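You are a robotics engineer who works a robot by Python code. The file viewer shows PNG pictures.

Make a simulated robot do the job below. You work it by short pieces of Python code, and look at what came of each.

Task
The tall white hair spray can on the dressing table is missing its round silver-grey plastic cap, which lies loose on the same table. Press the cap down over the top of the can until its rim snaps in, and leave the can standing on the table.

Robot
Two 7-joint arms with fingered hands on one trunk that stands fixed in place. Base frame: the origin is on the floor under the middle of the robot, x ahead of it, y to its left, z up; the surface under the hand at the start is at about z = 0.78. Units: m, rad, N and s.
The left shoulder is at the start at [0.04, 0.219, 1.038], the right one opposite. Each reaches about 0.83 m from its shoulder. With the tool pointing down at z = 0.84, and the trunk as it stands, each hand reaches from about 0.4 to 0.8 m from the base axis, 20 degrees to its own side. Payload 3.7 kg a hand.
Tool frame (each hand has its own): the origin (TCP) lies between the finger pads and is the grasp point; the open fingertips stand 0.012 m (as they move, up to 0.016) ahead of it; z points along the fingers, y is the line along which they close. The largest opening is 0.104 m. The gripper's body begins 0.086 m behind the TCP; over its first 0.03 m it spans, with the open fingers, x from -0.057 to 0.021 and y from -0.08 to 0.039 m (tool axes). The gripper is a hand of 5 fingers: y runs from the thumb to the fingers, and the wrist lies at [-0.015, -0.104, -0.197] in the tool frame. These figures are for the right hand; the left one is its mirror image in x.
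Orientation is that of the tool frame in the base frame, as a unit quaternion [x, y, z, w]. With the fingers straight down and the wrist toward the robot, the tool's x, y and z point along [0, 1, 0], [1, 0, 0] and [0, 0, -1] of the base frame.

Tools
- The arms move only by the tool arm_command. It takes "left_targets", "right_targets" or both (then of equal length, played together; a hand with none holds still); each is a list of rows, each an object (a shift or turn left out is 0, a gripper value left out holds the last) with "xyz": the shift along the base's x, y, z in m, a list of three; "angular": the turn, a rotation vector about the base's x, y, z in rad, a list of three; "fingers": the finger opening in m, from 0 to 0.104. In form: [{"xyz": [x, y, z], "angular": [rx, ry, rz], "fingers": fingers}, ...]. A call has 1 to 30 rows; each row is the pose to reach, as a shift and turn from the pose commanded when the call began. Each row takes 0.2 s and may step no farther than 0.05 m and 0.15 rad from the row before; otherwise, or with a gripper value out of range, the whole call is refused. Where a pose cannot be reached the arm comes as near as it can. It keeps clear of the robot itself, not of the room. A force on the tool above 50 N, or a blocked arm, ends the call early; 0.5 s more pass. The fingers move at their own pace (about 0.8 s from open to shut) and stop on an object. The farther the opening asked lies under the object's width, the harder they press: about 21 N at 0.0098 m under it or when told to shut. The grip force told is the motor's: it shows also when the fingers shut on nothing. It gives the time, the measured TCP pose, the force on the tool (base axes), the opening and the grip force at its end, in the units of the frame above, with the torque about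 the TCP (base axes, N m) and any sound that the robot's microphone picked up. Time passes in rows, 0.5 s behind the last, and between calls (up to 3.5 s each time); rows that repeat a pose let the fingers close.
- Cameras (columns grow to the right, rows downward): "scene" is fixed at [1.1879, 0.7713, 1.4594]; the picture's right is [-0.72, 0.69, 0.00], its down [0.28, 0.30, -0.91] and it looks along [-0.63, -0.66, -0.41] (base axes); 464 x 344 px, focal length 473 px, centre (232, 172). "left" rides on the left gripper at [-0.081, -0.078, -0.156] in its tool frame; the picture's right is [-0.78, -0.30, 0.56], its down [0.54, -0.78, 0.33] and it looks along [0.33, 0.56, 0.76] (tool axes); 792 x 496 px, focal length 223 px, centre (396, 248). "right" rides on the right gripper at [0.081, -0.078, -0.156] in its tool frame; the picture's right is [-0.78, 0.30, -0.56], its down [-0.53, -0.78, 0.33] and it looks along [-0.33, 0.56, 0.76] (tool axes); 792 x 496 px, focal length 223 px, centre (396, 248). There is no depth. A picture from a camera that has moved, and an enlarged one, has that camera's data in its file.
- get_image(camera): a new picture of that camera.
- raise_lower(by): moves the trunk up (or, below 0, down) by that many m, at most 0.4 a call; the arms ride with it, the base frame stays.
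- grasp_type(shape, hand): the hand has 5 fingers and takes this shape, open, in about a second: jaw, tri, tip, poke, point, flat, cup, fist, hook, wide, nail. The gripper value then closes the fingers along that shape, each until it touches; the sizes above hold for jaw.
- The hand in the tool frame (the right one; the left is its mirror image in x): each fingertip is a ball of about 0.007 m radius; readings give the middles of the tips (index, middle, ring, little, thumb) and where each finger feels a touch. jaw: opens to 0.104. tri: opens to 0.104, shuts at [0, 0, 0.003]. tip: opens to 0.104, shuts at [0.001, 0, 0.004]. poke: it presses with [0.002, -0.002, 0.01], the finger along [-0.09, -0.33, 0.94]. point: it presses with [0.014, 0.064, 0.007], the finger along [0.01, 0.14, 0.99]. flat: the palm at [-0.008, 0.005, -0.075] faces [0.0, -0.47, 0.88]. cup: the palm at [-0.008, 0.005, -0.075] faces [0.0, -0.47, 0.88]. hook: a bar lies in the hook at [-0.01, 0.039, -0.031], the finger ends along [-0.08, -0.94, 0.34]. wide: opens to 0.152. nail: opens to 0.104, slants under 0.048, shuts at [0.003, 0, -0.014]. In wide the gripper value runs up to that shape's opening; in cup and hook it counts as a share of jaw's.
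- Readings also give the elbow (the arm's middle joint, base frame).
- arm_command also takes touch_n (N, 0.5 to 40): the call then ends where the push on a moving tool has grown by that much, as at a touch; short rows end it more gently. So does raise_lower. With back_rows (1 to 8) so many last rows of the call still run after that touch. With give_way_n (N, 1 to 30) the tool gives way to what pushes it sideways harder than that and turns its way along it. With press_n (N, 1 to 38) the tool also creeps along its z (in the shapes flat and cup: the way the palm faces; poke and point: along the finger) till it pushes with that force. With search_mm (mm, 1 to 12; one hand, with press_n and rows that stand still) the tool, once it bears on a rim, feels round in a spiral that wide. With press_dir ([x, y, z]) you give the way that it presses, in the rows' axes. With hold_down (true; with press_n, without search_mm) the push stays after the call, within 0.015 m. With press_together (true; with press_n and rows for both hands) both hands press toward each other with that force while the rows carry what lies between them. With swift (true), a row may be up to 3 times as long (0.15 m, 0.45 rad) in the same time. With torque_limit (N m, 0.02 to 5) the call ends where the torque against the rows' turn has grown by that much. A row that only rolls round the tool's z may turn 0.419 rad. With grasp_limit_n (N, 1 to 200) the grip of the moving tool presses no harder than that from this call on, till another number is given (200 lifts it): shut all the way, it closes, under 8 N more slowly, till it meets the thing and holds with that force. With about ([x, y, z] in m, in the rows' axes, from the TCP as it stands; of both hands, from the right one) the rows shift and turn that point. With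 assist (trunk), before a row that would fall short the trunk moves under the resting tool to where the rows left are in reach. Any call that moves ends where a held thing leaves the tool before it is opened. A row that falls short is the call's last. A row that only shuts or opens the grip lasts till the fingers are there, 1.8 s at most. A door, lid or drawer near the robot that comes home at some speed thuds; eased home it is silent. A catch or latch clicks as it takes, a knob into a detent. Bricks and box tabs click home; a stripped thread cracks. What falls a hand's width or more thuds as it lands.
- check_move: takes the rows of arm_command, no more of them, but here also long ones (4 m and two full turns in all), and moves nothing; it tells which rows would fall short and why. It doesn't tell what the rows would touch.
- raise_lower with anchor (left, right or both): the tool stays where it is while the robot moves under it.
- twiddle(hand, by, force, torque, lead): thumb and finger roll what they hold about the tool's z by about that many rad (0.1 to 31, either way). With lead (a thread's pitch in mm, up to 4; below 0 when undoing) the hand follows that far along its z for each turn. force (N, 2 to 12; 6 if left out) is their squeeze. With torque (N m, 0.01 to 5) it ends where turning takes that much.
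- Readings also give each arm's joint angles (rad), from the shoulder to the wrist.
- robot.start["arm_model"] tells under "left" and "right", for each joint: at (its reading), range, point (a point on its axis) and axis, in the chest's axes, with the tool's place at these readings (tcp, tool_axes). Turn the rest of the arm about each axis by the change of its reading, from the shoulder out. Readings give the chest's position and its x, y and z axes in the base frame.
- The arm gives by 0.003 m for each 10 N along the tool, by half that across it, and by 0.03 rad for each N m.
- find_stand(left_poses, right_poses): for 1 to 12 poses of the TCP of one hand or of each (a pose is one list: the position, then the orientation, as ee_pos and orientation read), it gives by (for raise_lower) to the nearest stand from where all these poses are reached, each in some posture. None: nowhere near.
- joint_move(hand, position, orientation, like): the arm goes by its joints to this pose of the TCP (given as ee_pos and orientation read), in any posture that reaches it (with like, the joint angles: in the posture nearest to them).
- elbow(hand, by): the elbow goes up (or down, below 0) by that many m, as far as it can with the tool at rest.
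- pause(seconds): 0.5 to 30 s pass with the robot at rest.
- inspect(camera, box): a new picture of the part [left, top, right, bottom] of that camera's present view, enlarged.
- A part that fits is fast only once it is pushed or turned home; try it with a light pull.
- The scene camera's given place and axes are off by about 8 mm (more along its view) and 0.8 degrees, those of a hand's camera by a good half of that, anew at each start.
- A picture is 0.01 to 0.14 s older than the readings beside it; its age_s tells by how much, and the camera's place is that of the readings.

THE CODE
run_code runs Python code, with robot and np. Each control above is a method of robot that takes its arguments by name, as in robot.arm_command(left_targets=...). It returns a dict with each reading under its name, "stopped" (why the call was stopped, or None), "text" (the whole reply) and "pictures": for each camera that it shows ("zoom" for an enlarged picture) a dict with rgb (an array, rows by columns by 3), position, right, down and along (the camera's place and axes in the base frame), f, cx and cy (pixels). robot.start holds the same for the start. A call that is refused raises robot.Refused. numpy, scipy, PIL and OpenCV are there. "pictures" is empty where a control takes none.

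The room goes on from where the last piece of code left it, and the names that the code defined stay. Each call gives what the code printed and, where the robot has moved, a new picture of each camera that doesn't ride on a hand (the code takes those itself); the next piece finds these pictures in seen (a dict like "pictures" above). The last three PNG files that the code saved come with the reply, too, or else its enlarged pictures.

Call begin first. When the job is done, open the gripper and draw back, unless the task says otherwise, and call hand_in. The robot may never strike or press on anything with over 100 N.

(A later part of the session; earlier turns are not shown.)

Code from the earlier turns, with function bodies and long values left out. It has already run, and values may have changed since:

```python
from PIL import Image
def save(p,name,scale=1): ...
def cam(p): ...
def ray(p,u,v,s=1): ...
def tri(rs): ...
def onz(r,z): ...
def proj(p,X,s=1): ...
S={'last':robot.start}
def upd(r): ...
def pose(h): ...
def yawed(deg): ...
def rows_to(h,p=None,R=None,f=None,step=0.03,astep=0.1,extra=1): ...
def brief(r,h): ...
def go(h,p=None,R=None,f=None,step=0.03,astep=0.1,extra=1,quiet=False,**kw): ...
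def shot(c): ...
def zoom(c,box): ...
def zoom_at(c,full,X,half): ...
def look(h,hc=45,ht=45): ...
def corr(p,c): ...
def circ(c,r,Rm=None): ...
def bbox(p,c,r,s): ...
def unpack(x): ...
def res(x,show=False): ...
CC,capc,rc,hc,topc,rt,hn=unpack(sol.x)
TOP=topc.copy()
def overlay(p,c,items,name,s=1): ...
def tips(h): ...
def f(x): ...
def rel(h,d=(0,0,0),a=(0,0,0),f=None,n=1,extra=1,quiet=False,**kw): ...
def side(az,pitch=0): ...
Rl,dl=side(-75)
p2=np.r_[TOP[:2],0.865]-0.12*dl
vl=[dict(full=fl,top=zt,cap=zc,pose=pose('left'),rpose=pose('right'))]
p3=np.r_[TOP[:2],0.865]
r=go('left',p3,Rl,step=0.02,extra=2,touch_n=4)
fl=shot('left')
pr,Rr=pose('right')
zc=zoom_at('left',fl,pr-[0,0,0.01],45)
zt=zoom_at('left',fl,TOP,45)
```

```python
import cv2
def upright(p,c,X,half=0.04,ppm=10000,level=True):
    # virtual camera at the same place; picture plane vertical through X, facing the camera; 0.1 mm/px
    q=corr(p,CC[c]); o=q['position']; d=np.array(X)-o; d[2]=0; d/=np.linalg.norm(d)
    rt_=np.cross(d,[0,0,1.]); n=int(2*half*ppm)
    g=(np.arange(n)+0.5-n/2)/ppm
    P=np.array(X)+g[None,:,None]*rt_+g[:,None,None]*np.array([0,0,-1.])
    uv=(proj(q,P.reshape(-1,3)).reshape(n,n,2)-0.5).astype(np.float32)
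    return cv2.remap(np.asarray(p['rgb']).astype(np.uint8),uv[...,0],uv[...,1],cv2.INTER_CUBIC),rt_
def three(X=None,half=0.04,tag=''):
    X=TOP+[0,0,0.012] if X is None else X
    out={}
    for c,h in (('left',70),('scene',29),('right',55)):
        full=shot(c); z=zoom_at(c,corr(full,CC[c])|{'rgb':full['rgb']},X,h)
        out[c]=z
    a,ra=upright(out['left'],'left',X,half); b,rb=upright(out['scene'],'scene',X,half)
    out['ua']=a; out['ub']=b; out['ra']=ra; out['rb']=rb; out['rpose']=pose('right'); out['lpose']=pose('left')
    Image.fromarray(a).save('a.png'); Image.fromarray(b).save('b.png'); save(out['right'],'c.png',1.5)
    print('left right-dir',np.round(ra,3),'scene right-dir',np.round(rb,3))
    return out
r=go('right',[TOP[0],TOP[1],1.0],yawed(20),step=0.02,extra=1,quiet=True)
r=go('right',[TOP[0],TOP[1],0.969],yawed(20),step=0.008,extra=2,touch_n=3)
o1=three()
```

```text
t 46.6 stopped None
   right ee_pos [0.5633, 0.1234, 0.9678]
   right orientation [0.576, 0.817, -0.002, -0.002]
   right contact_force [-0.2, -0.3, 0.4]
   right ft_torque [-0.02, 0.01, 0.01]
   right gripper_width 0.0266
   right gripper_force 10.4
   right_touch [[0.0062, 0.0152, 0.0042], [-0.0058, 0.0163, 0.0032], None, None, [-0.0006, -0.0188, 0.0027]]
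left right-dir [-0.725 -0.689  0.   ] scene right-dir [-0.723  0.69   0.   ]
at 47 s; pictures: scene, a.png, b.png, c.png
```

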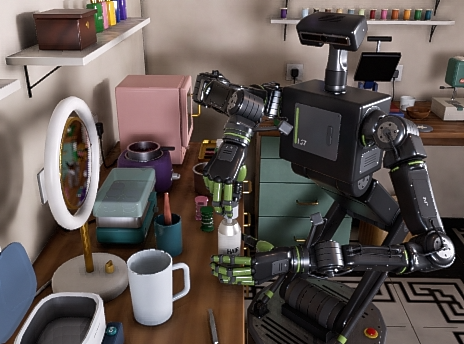

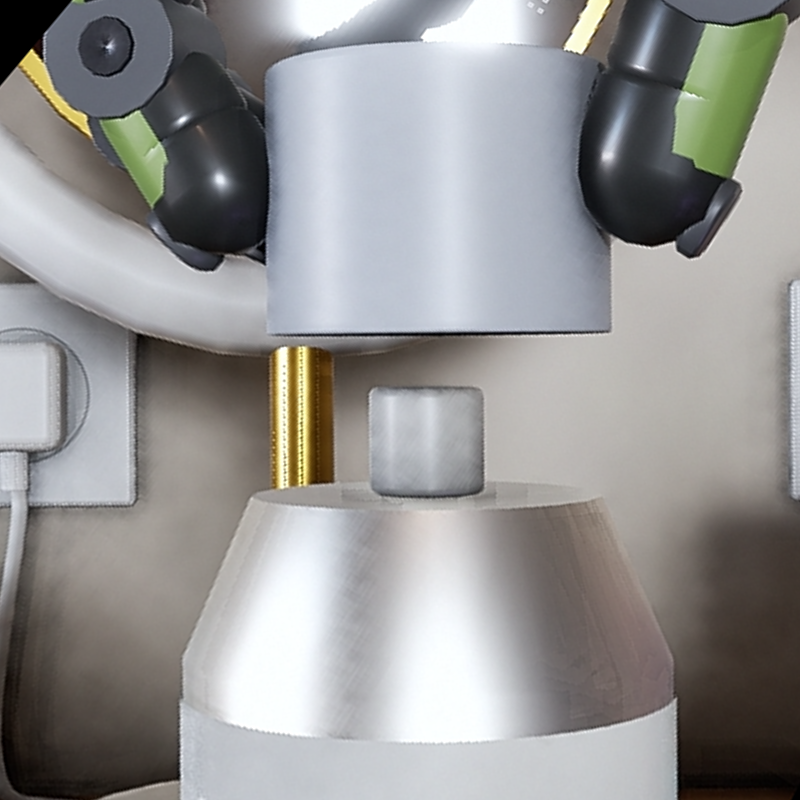

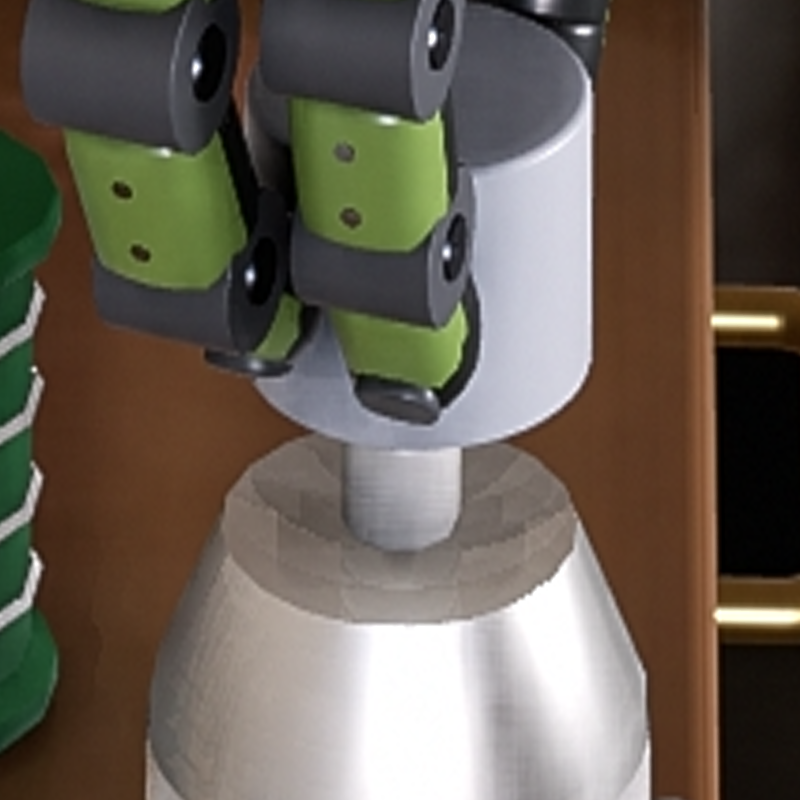

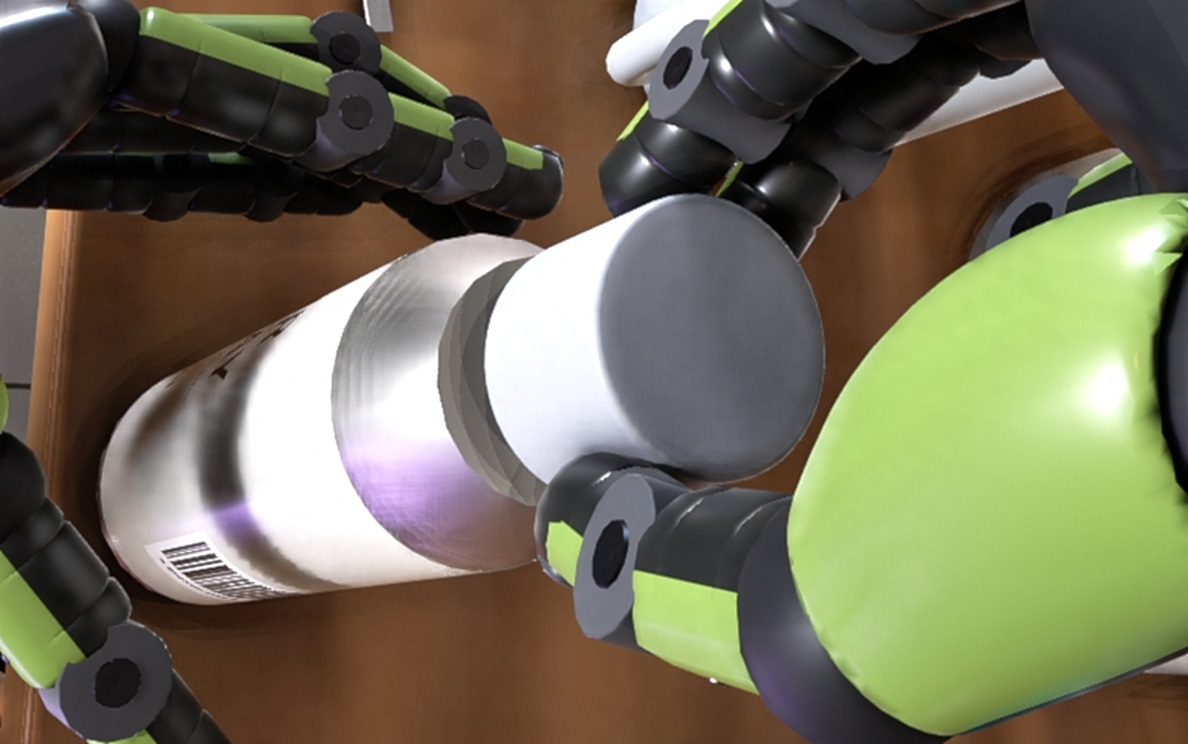

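```python
print(S['last']['right_fingertips'])
r=rel('right',[0.0023,-0.0005,0],f=0.0,extra=3,grasp_limit_n=20); print(r['right_fingertips'])
r=rel('right',[0,0,-0.007],n=2,extra=2,touch_n=3)
o2=three()
```

```text
[[0.0086, 0.0193, 0.004], [-0.0075, 0.0201, 0.0041], [-0.0248, -0.0037, -0.0651], [-0.0371, -0.0051, -0.0706], [-0.0014, -0.0245, 0.0032]]
t 47.4 stopped None
   right ee_pos [0.5668, 0.1236, 0.968]
   right orientation [0.576, 0.817, -0.002, -0.003]
   right contact_force [-0.3, -0.1, 0.4]
   right ft_torque [-0.02, 0.03, -0.02]
   right gripper_width 0.0262
   right gripper_force 14.5
   right_touch [[0.0068, 0.0148, 0.0036], [-0.006, 0.0151, 0.0036], None, None, [0.0004, -0.0186, 0.0029]]
[[0.0093, 0.0184, 0.0046], [-0.0075, 0.0201, 0.0041], [-0.0248, -0.0037, -0.0651], [-0.0371, -0.0051, -0.0706], [0.0007, -0.0236, 0.0033]]
t 48.4 stopped None
   right ee_pos [0.5653, 0.1243, 0.9602]
   right orientation [0.576, 0.817, -0.002, -0.003]
   right contact_force [0.4, -0.6, 1.2]
   right ft_torque [-0.02, -0.04, 0.02]
   right gripper_width 0.0262
   right gripper_force 14.3
   right_touch [[0.0075, 0.0157, 0.0038], [-0.0056, 0.0151, 0.0038], None, None, [-0.0001, -0.0187, 0.0036]]
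left right-dir [-0.725 -0.689  0.   ] scene right-dir [-0.723  0.69   0.   ]
at 48 s; pictures: scene, a.png, b.png, c.png
```

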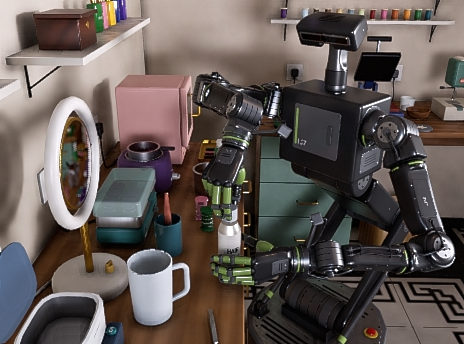

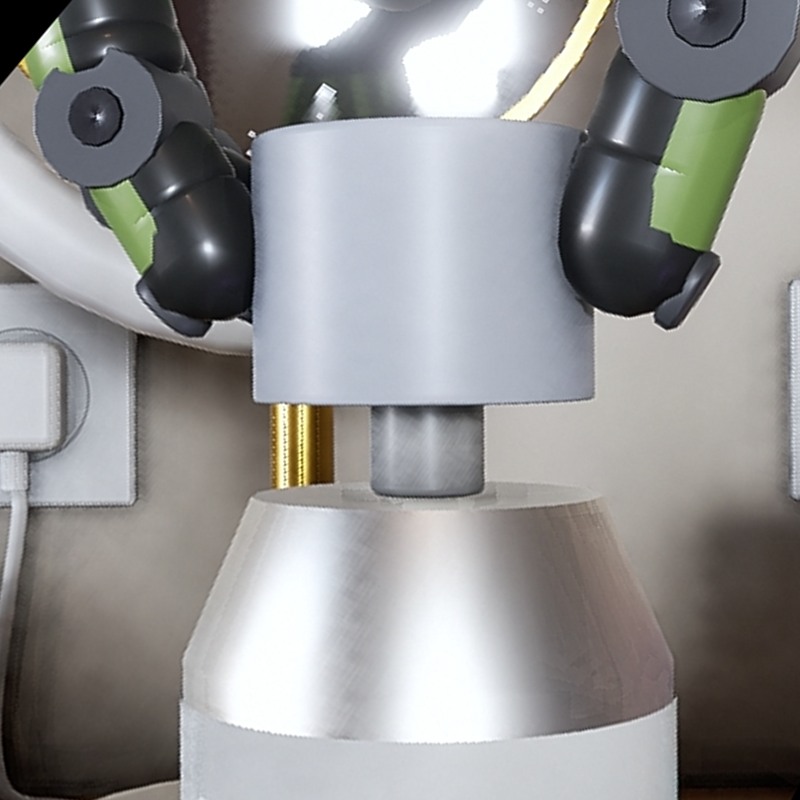

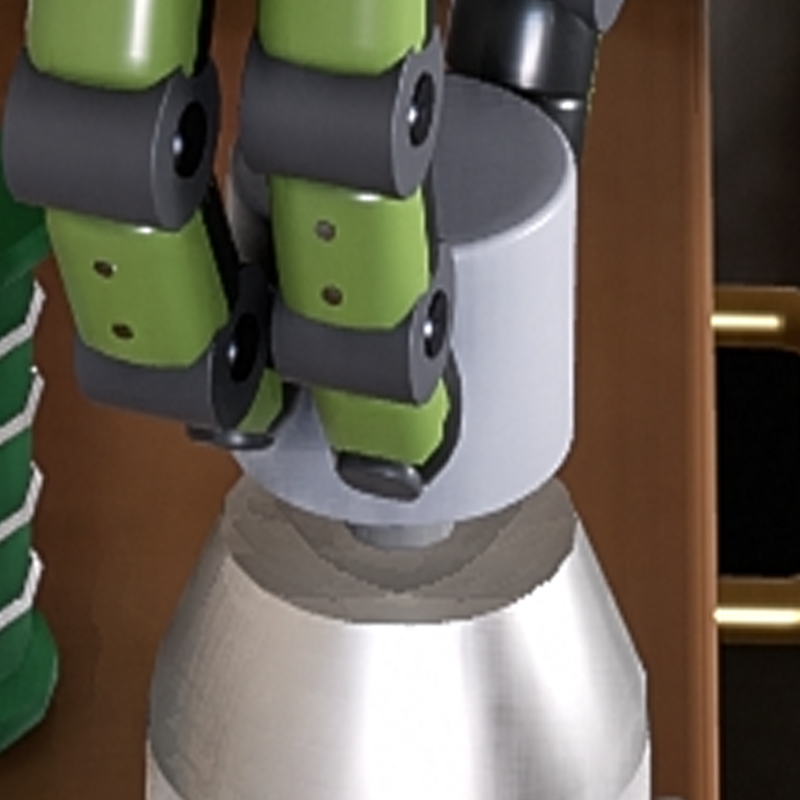

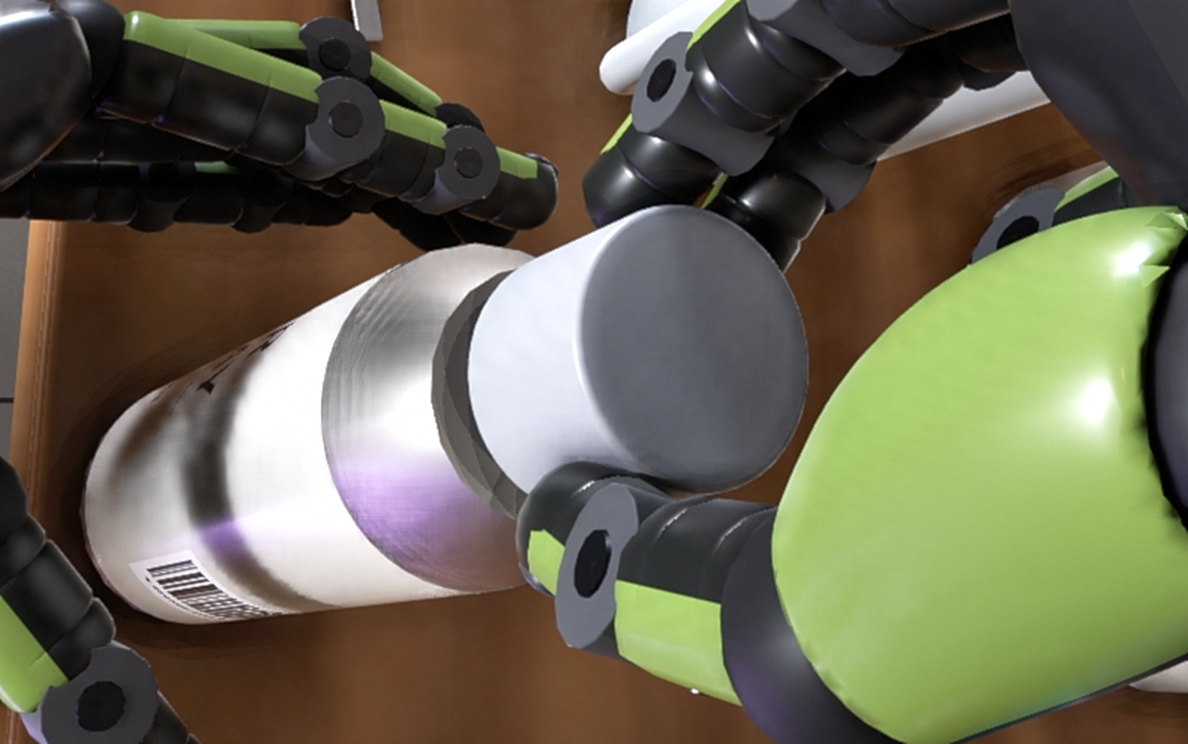

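```python
r=rel('left',f=0.07,extra=2); print(r.get('left_touch'))
r=rel('right',[0,0,-0.012],n=12,extra=1,touch_n=3)
print([l for l in r['text'].split('\n') if not l.startswith('left_') and not l.startswith('chest')])
o3=three()
```

```text
t 49.9 stopped None
   left ee_pos [0.5649, 0.1208, 0.8638]
   left orientation [0.433, 0.563, -0.429, 0.559]
   left contact_force [0.1, -0.7, -0.2]
   left ft_torque [0.03, 0.0, -0.03]
   left gripper_width 0.0697
   left gripper_force 0.0
   right_touch [[0.0062, 0.0156, 0.0047], [-0.0063, 0.0152, 0.0042], None, None, [0.0009, -0.0195, 0.0035]]
None
t 53.1 stopped stopped in row 13 (right hand): the force on the tool changed by as much as was asked; the commanded pose now lies on the row's line, as far along as the tool got
   right ee_pos [0.5665, 0.1231, 0.9513]
   right orientation [0.576, 0.817, -0.002, -0.003]
   right contact_force [-0.5, 0.3, 1.7]
   right ft_torque [0.02, -0.05, -0.01]
   right gripper_width 0.0262
   right gripper_force 17.1
   right_touch [[0.0079, 0.0147, 0.0039], [-0.0074, 0.0146, 0.0038], None, None, [0.0011, -0.0182, 0.0033]]
['t: 53.1', 'right_ee_pos: [0.5665, 0.1231, 0.9513]', 'right_orientation: [0.576, 0.817, -0.002, -0.003]', 'right_contact_force: [-0.5, 0.3, 1.7]', 'right_ft_torque: [0.02, -0.05, -0.01]', 'right_gripper_width: 0.0262', 'right_gripper_force: 17.1', 'right_shape: tri', 'right_fingertips: [[0.01, 0.0188, 0.004], [-0.0084, 0.0192, 0.0031], [-0.0248, -0.0037, -0.0651], [-0.0371, -0.0051, -0.0706], [0.0002, -0.0232, 0.0032]]', 'right_touch: [[0.0079, 0.0147, 0.0039], [-0.0074, 0.0146, 0.0038], -, -, [0.0011, -0.0182, 0.0033]]', 'right_joint angles: [1.854, -0.026, -1.616, 1.154, -1.785, 1.215, -2.227]', 'right_elbow: [0.3443, -0.1902, 1.1261]', "right joints allow a turn about the tool's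 z of: [0.873, -0.524]", 'trunk travel left (down, up): [-0.275, 0.196]', "stopped in row 13 (right hand): the force on the tool changed by as much as was asked; the commanded pose now lies on the row's line, as far along as the tool got"]
left right-dir [-0.725 -0.689  0.   ] scene right-dir [-0.723  0.69   0.   ]
at 53 s; pictures: scene, a.png, b.png, c.png
```

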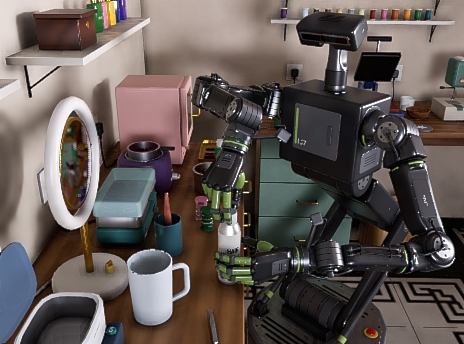

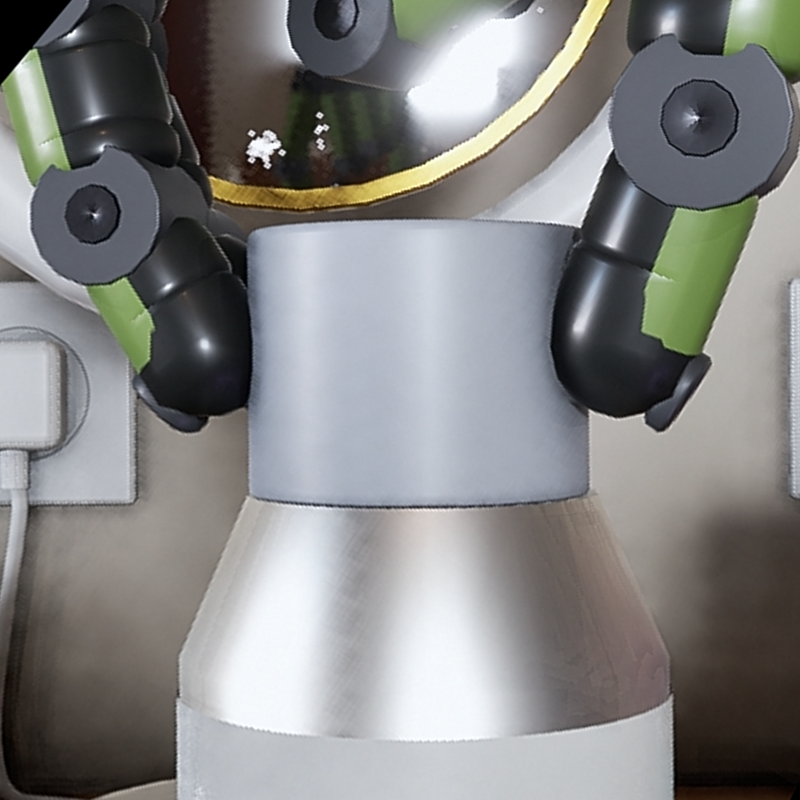

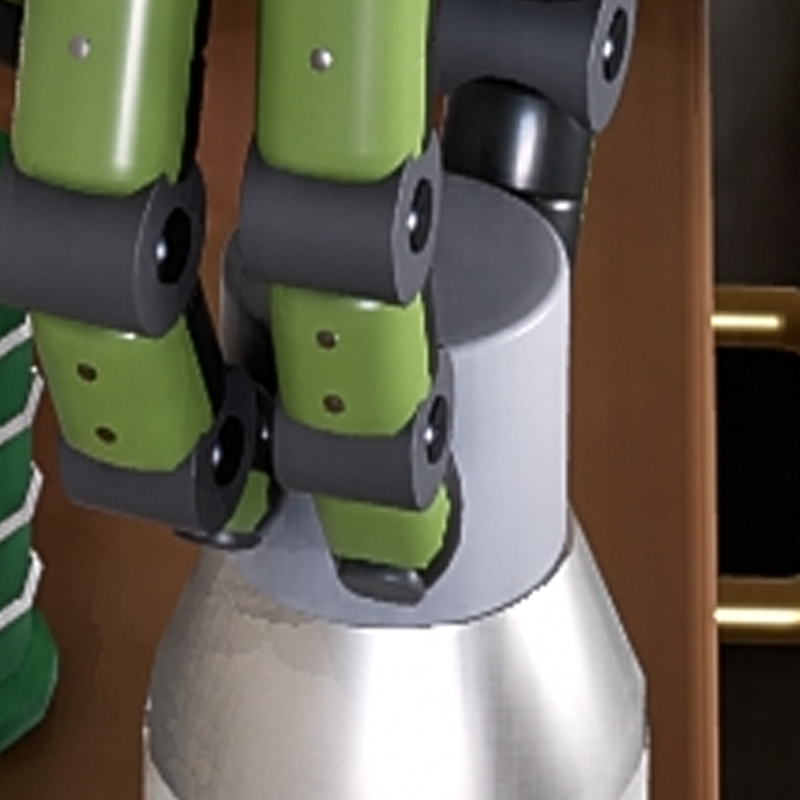

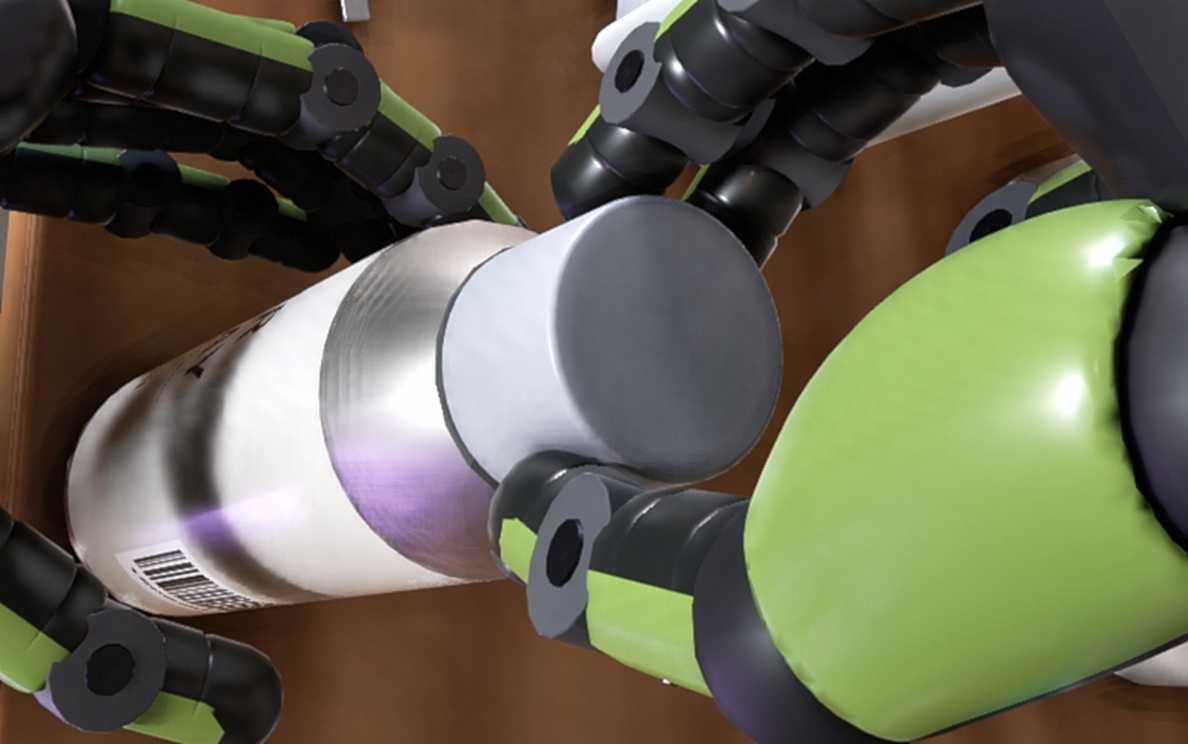

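```python
def rtext(r): print('\n'.join(l for l in r['text'].split('\n') if not l.startswith(('left_','chest','trunk')) or l.startswith(('left_touch','left_mean'))))
r=upd(robot.arm_command(right_targets=[{'xyz':[0,0,0]}]*8,press_n=12)); rtext(r)
o4=three()
```

```text
t: 55.0
left_mean force: [0.1, 0.08, 0.06]
right_ee_pos: [0.5655, 0.1233, 0.9514]
right_orientation: [0.575, 0.818, 0.002, -0.002]
right_contact_force: [-0.9, 1.0, 10.8]
right_mean force: [-0.59, 0.21, 10.02]
right_ft_torque: [0.02, 0.01, 0.01]
right_gripper_width: 0.0261
right_gripper_force: 19.8
right_shape: tri
right_fingertips: [[0.0089, 0.0194, 0.004], [-0.0105, 0.019, 0.0028], [-0.0248, -0.0037, -0.0651], [-0.0371, -0.0051, -0.0706], [0.0, -0.0231, 0.0031]]
right_touch: [[0.0071, 0.0153, 0.0037], [-0.0077, 0.0152, 0.0028], -, -, [-0.0003, -0.0172, 0.0038]]
right_joint angles: [1.85, -0.024, -1.618, 1.157, -1.791, 1.208, -2.224]
right_elbow: [0.3434, -0.1937, 1.1251]
right joints allow a turn about the tool's z of: [0.873, -0.524]
heard: snap
left right-dir [-0.721 -0.693  0.   ] scene right-dir [-0.723  0.69   0.   ]
at 55 s; pictures: scene, a.png, b.png, c.png
```

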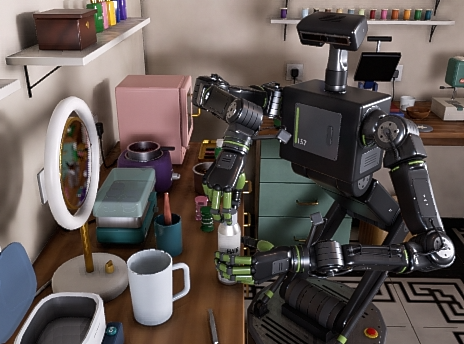

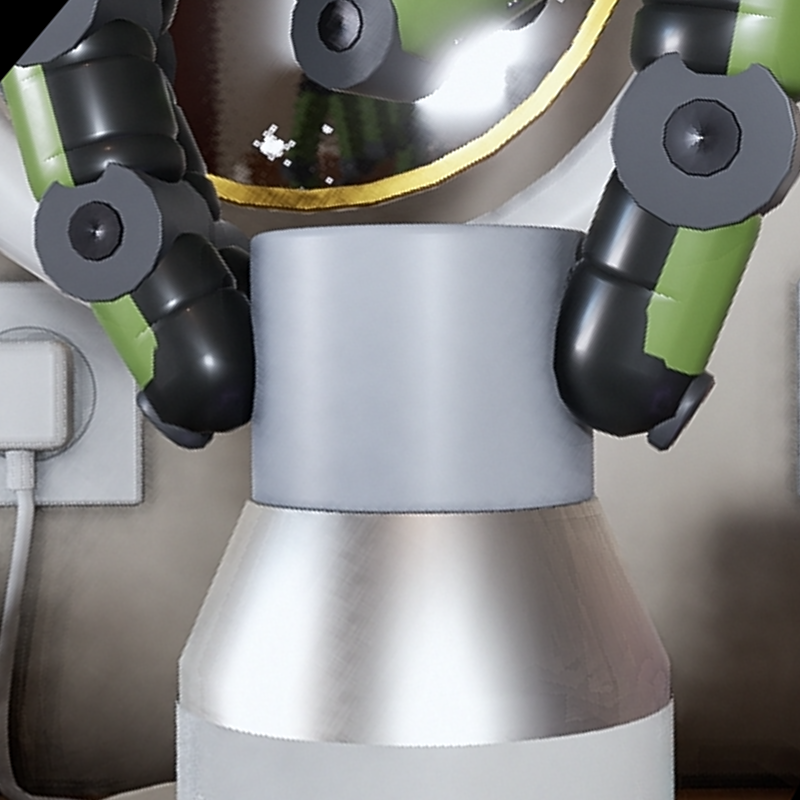

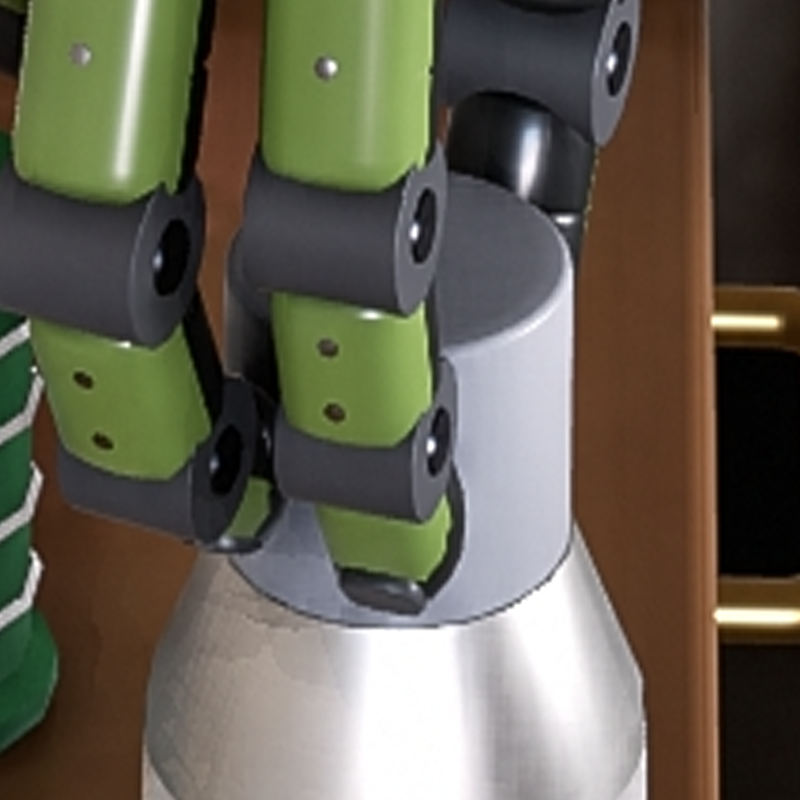

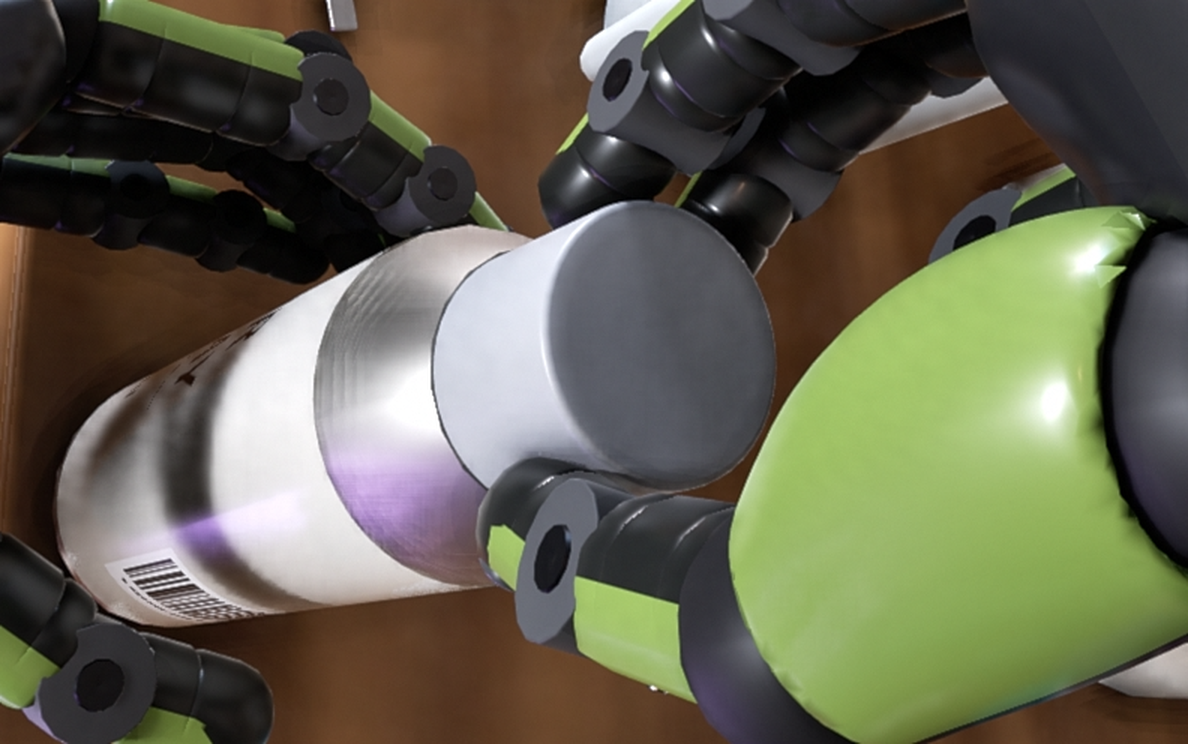

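```python
r=rel('right',[0,0,0.007],n=7,extra=5); rtext(r)
o5=three()
```

```text
t 57.5 stopped None
   right ee_pos [0.5657, 0.1221, 0.9507]
   right orientation [0.576, 0.817, 0.0, -0.002]
   right contact_force [0.8, 0.7, 1.4]
   right ft_torque [0.03, -0.03, -0.02]
   right gripper_width 0.0257
   right gripper_force 13.8
   right_touch [[0.0075, 0.015, 0.0041], [-0.0071, 0.016, 0.0043], None, None, [-0.0009, -0.018, 0.0031]]
t: 57.5
left_mean force: [-0.27, 0.23, -0.25]
right_ee_pos: [0.5657, 0.1221, 0.9507]
right_orientation: [0.576, 0.817, 0.0, -0.002]
right_contact_force: [0.8, 0.7, 1.4]
right_mean force: [0.18, 0.22, 1.49]
right_ft_torque: [0.03, -0.03, -0.02]
right_gripper_width: 0.0257
right_gripper_force: 13.8
right_shape: tri
right_fingertips: [[0.0089, 0.0194, 0.004], [-0.0087, 0.0201, 0.0044], [-0.0248, -0.0037, -0.0651], [-0.0371, -0.0051, -0.0706], [0.0, -0.0231, 0.0031]]
right_touch: [[0.0075, 0.015, 0.0041], [-0.0071, 0.016, 0.0043], -, -, [-0.0009, -0.018, 0.0031]]
right_joint angles: [1.855, -0.023, -1.616, 1.161, -1.785, 1.215, -2.224]
right_elbow: [0.343, -0.1904, 1.1254]
right joints allow a turn about the tool's z of: [0.873, -0.524]
left right-dir [-0.724 -0.69   0.   ] scene right-dir [-0.723  0.69   0.   ]
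at 58 s; pictures: scene, a.png, b.png, c.png
```

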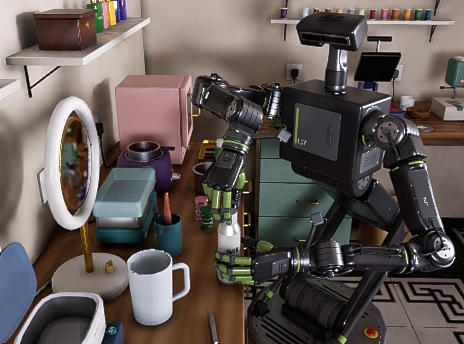

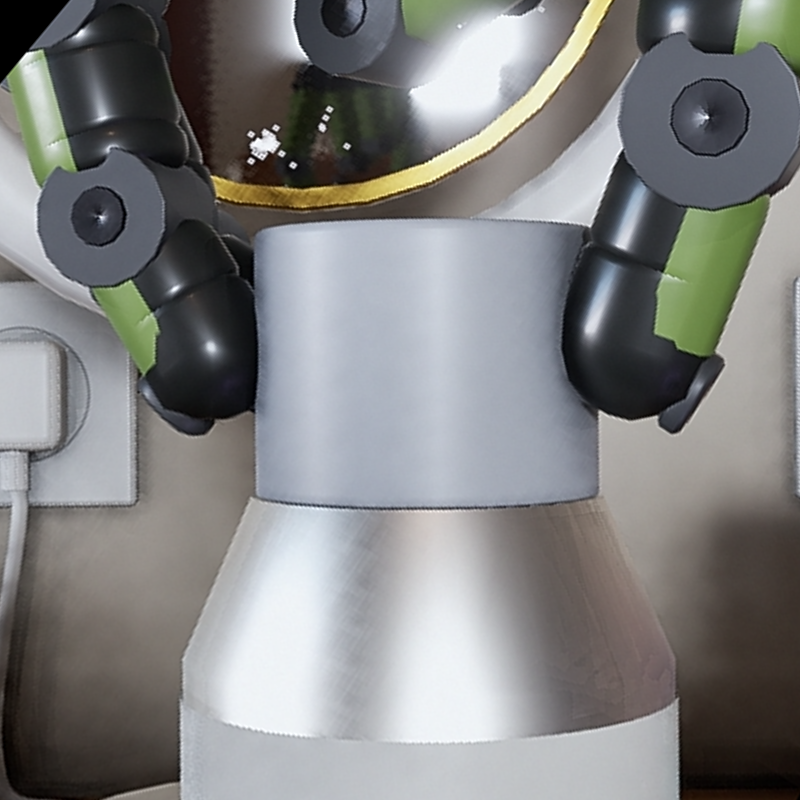

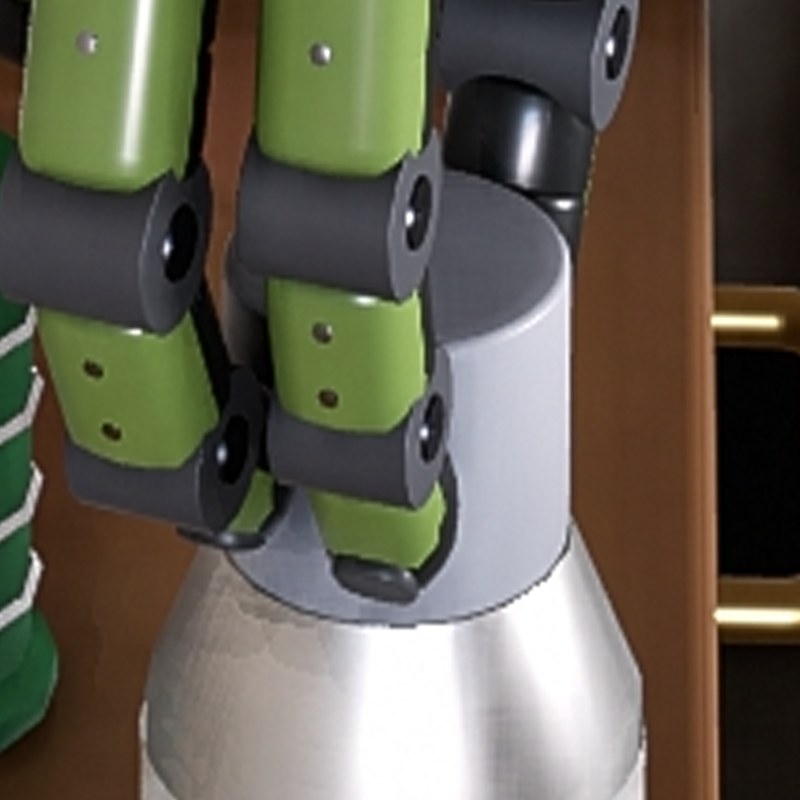

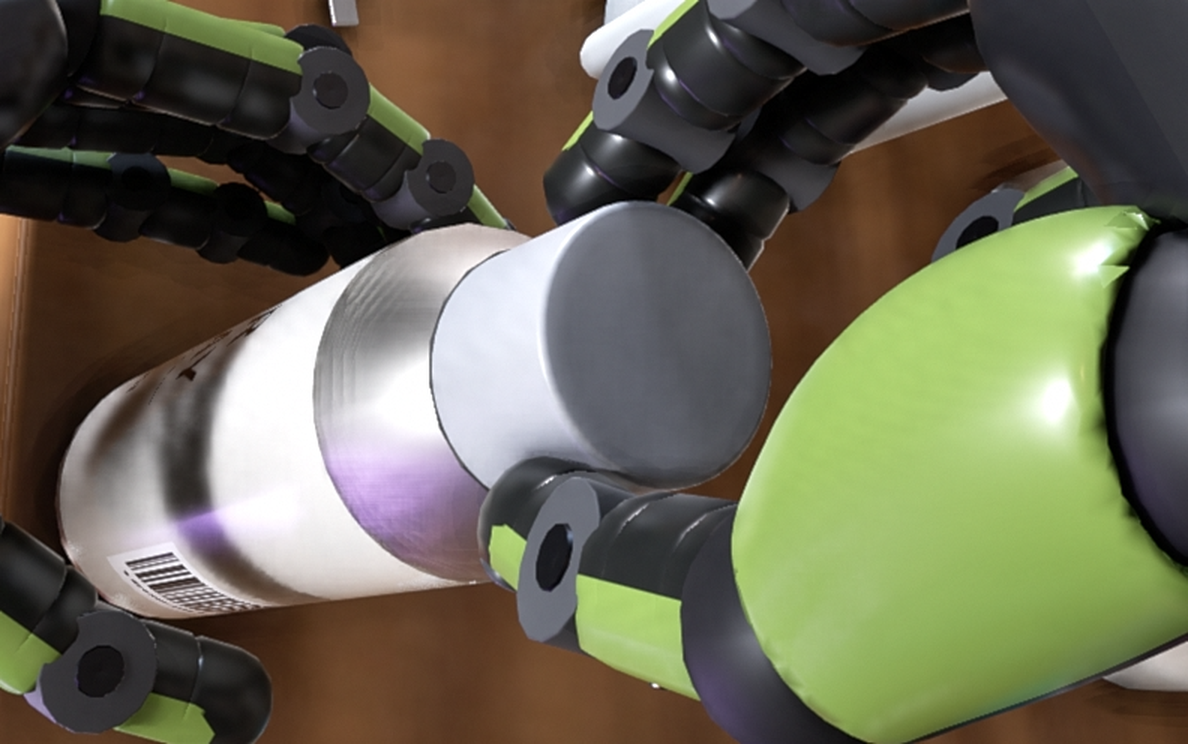

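```python
r=rel('right',[0,0,0.005],n=5,extra=6,quiet=True); rtext(r)
o6=three()
```

```text
t: 59.8
left_mean force: [-0.22, 0.01, 0.17]
right_ee_pos: [0.5664, 0.1226, 0.9558]
right_orientation: [0.576, 0.817, -0.001, -0.002]
right_contact_force: [0.0, -1.2, -1.6]
right_mean force: [0.07, 0.1, -1.39]
right_ft_torque: [0.0, -0.02, -0.04]
right_gripper_width: 0.0257
right_gripper_force: 14.2
right_shape: tri
right_fingertips: [[0.0089, 0.0194, 0.004], [-0.0087, 0.0201, 0.0044], [-0.0248, -0.0037, -0.0651], [-0.0371, -0.0051, -0.0706], [0.0, -0.0231, 0.0031]]
right_touch: [[0.0063, 0.0147, 0.0046], [-0.0068, 0.0157, 0.004], -, -, [-0.0001, -0.0176, 0.0027]]
right_joint angles: [1.859, -0.028, -1.611, 1.148, -1.78, 1.22, -2.232]
right_elbow: [0.3443, -0.1907, 1.1278]
right joints allow a turn about the tool's z of: [0.873, -0.524]
left right-dir [-0.725 -0.689  0.   ] scene right-dir [-0.723  0.69   0.   ]
at 60 s; pictures: scene, a.png, b.png, c.png
```

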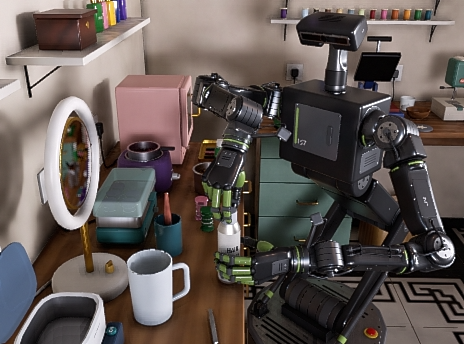

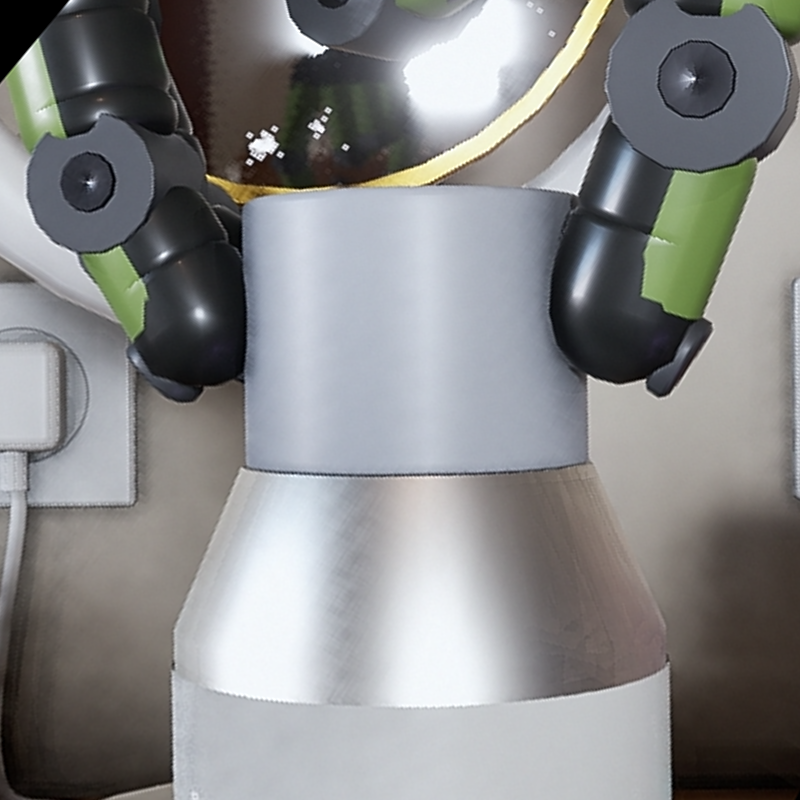

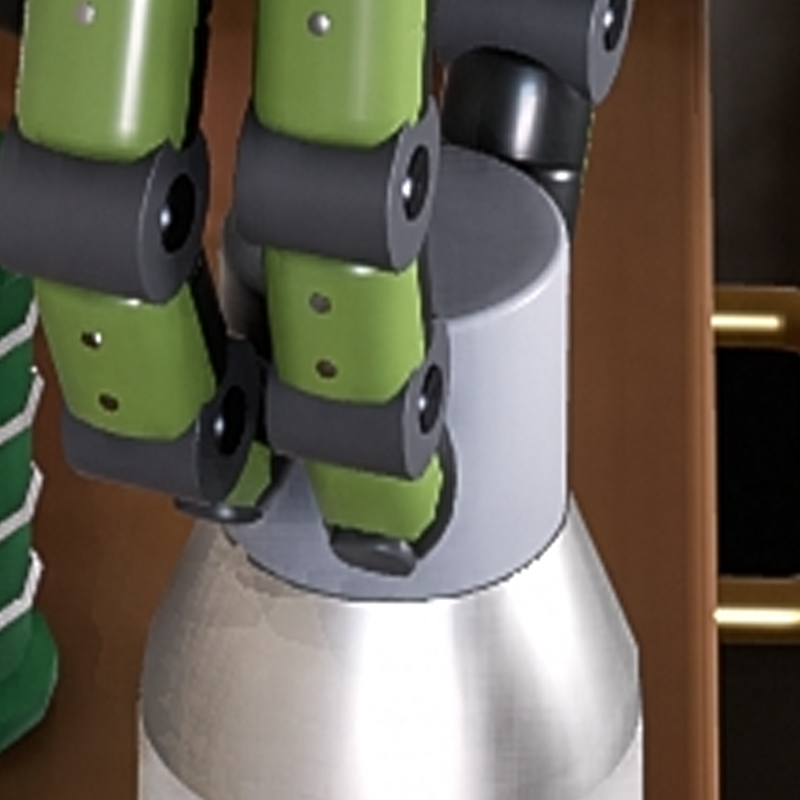

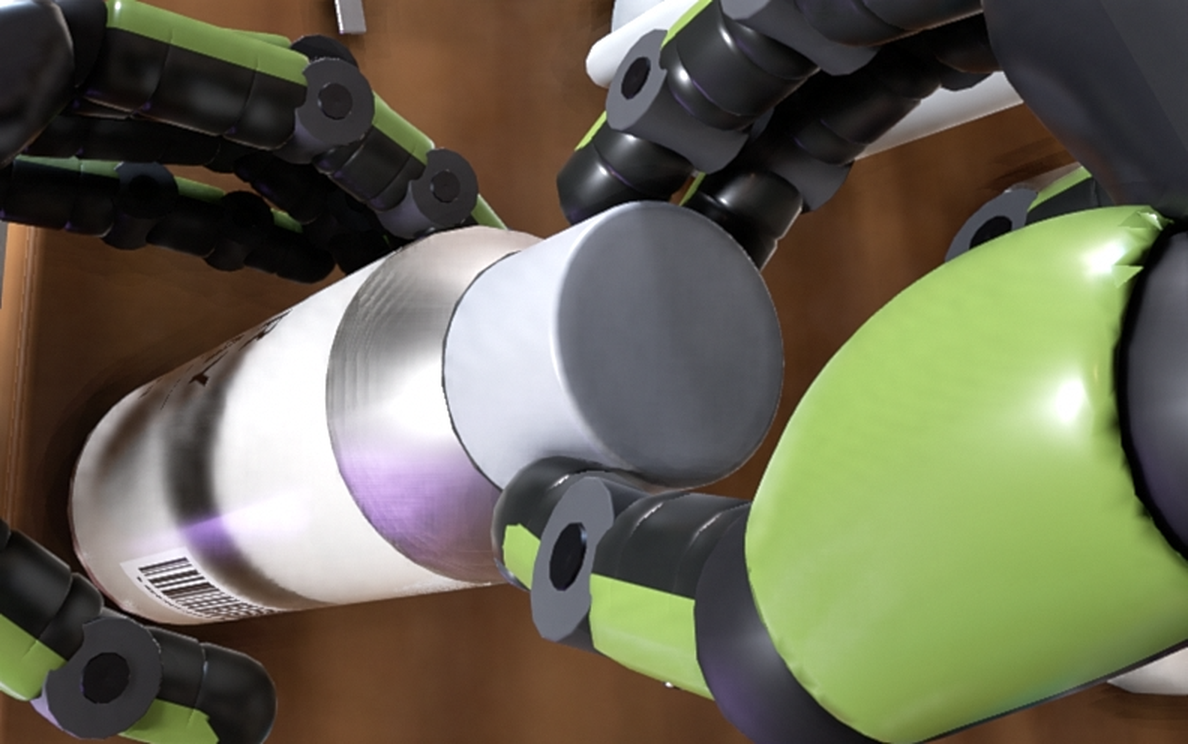

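```python
r=rel('right',[0,0,-0.005],n=5,extra=4,quiet=True); rtext(r)
r=rel('right',f=0.036,extra=2,quiet=True)
r=rel('right',f=0.07,extra=2,quiet=True); rtext(r)
r=rel('right',[0,0,0.08],n=5,extra=1)
o7=three()
```

```text
t: 61.9
left_mean force: [-0.13, 0.18, -0.2]
right_ee_pos: [0.5654, 0.1237, 0.9508]
right_orientation: [0.576, 0.817, -0.001, -0.002]
right_contact_force: [0.3, -0.3, 1.6]
right_mean force: [-0.06, -0.52, 1.81]
right_ft_torque: [0.01, 0.01, 0.01]
right_gripper_width: 0.026
right_gripper_force: 20.2
right_shape: tri
right_fingertips: [[0.0089, 0.0194, 0.004], [-0.0082, 0.0195, 0.0032], [-0.0248, -0.0037, -0.0651], [-0.0371, -0.0051, -0.0706], [-0.0006, -0.0218, 0.0034]]
right_touch: [[0.0067, 0.0148, 0.0039], [-0.0072, 0.0167, 0.0028], -, -, [0.0, -0.0182, 0.0034]]
right_joint angles: [1.854, -0.026, -1.616, 1.155, -1.785, 1.215, -2.225]
right_elbow: [0.3465, -0.1891, 1.124]
right joints allow a turn about the tool's z of: [0.873, -0.524]
t: 64.9
left_mean force: [0.16, 0.01, 0.1]
right_ee_pos: [0.5656, 0.1239, 0.9511]
right_orientation: [0.576, 0.817, -0.001, -0.002]
right_contact_force: [0.3, 0.4, -0.1]
right_mean force: [0.18, 0.14, -0.16]
right_ft_torque: [-0.03, 0.0, -0.01]
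right_gripper_width: 0.0708
right_gripper_force: 0.0
right_shape: tri
right_fingertips: [[0.0092, 0.0421, 0.004], [-0.0084, 0.0424, 0.0049], [-0.025, -0.007, -0.0552], [-0.0362, -0.0078, -0.0619], [0.0, -0.043, 0.0036]]
right_joint angles: [1.854, -0.026, -1.616, 1.157, -1.785, 1.215, -2.224]
right_elbow: [0.3465, -0.1891, 1.124]
right joints allow a turn about the tool's z of: [0.873, -0.524]
t 66.6 stopped None
   right ee_pos [0.5663, 0.1237, 1.0307]
   right orientation [0.576, 0.817, -0.001, -0.002]
   right contact_force [0.0, 0.1, 0.4]
   right ft_torque [0.02, 0.02, -0.03]
   right gripper_width 0.0708
   right gripper_force 0.1
left right-dir [-0.724 -0.69   0.   ] scene right-dir [-0.723  0.69   0.   ]
at 67 s; pictures: scene, a.png, b.png, c.png
```

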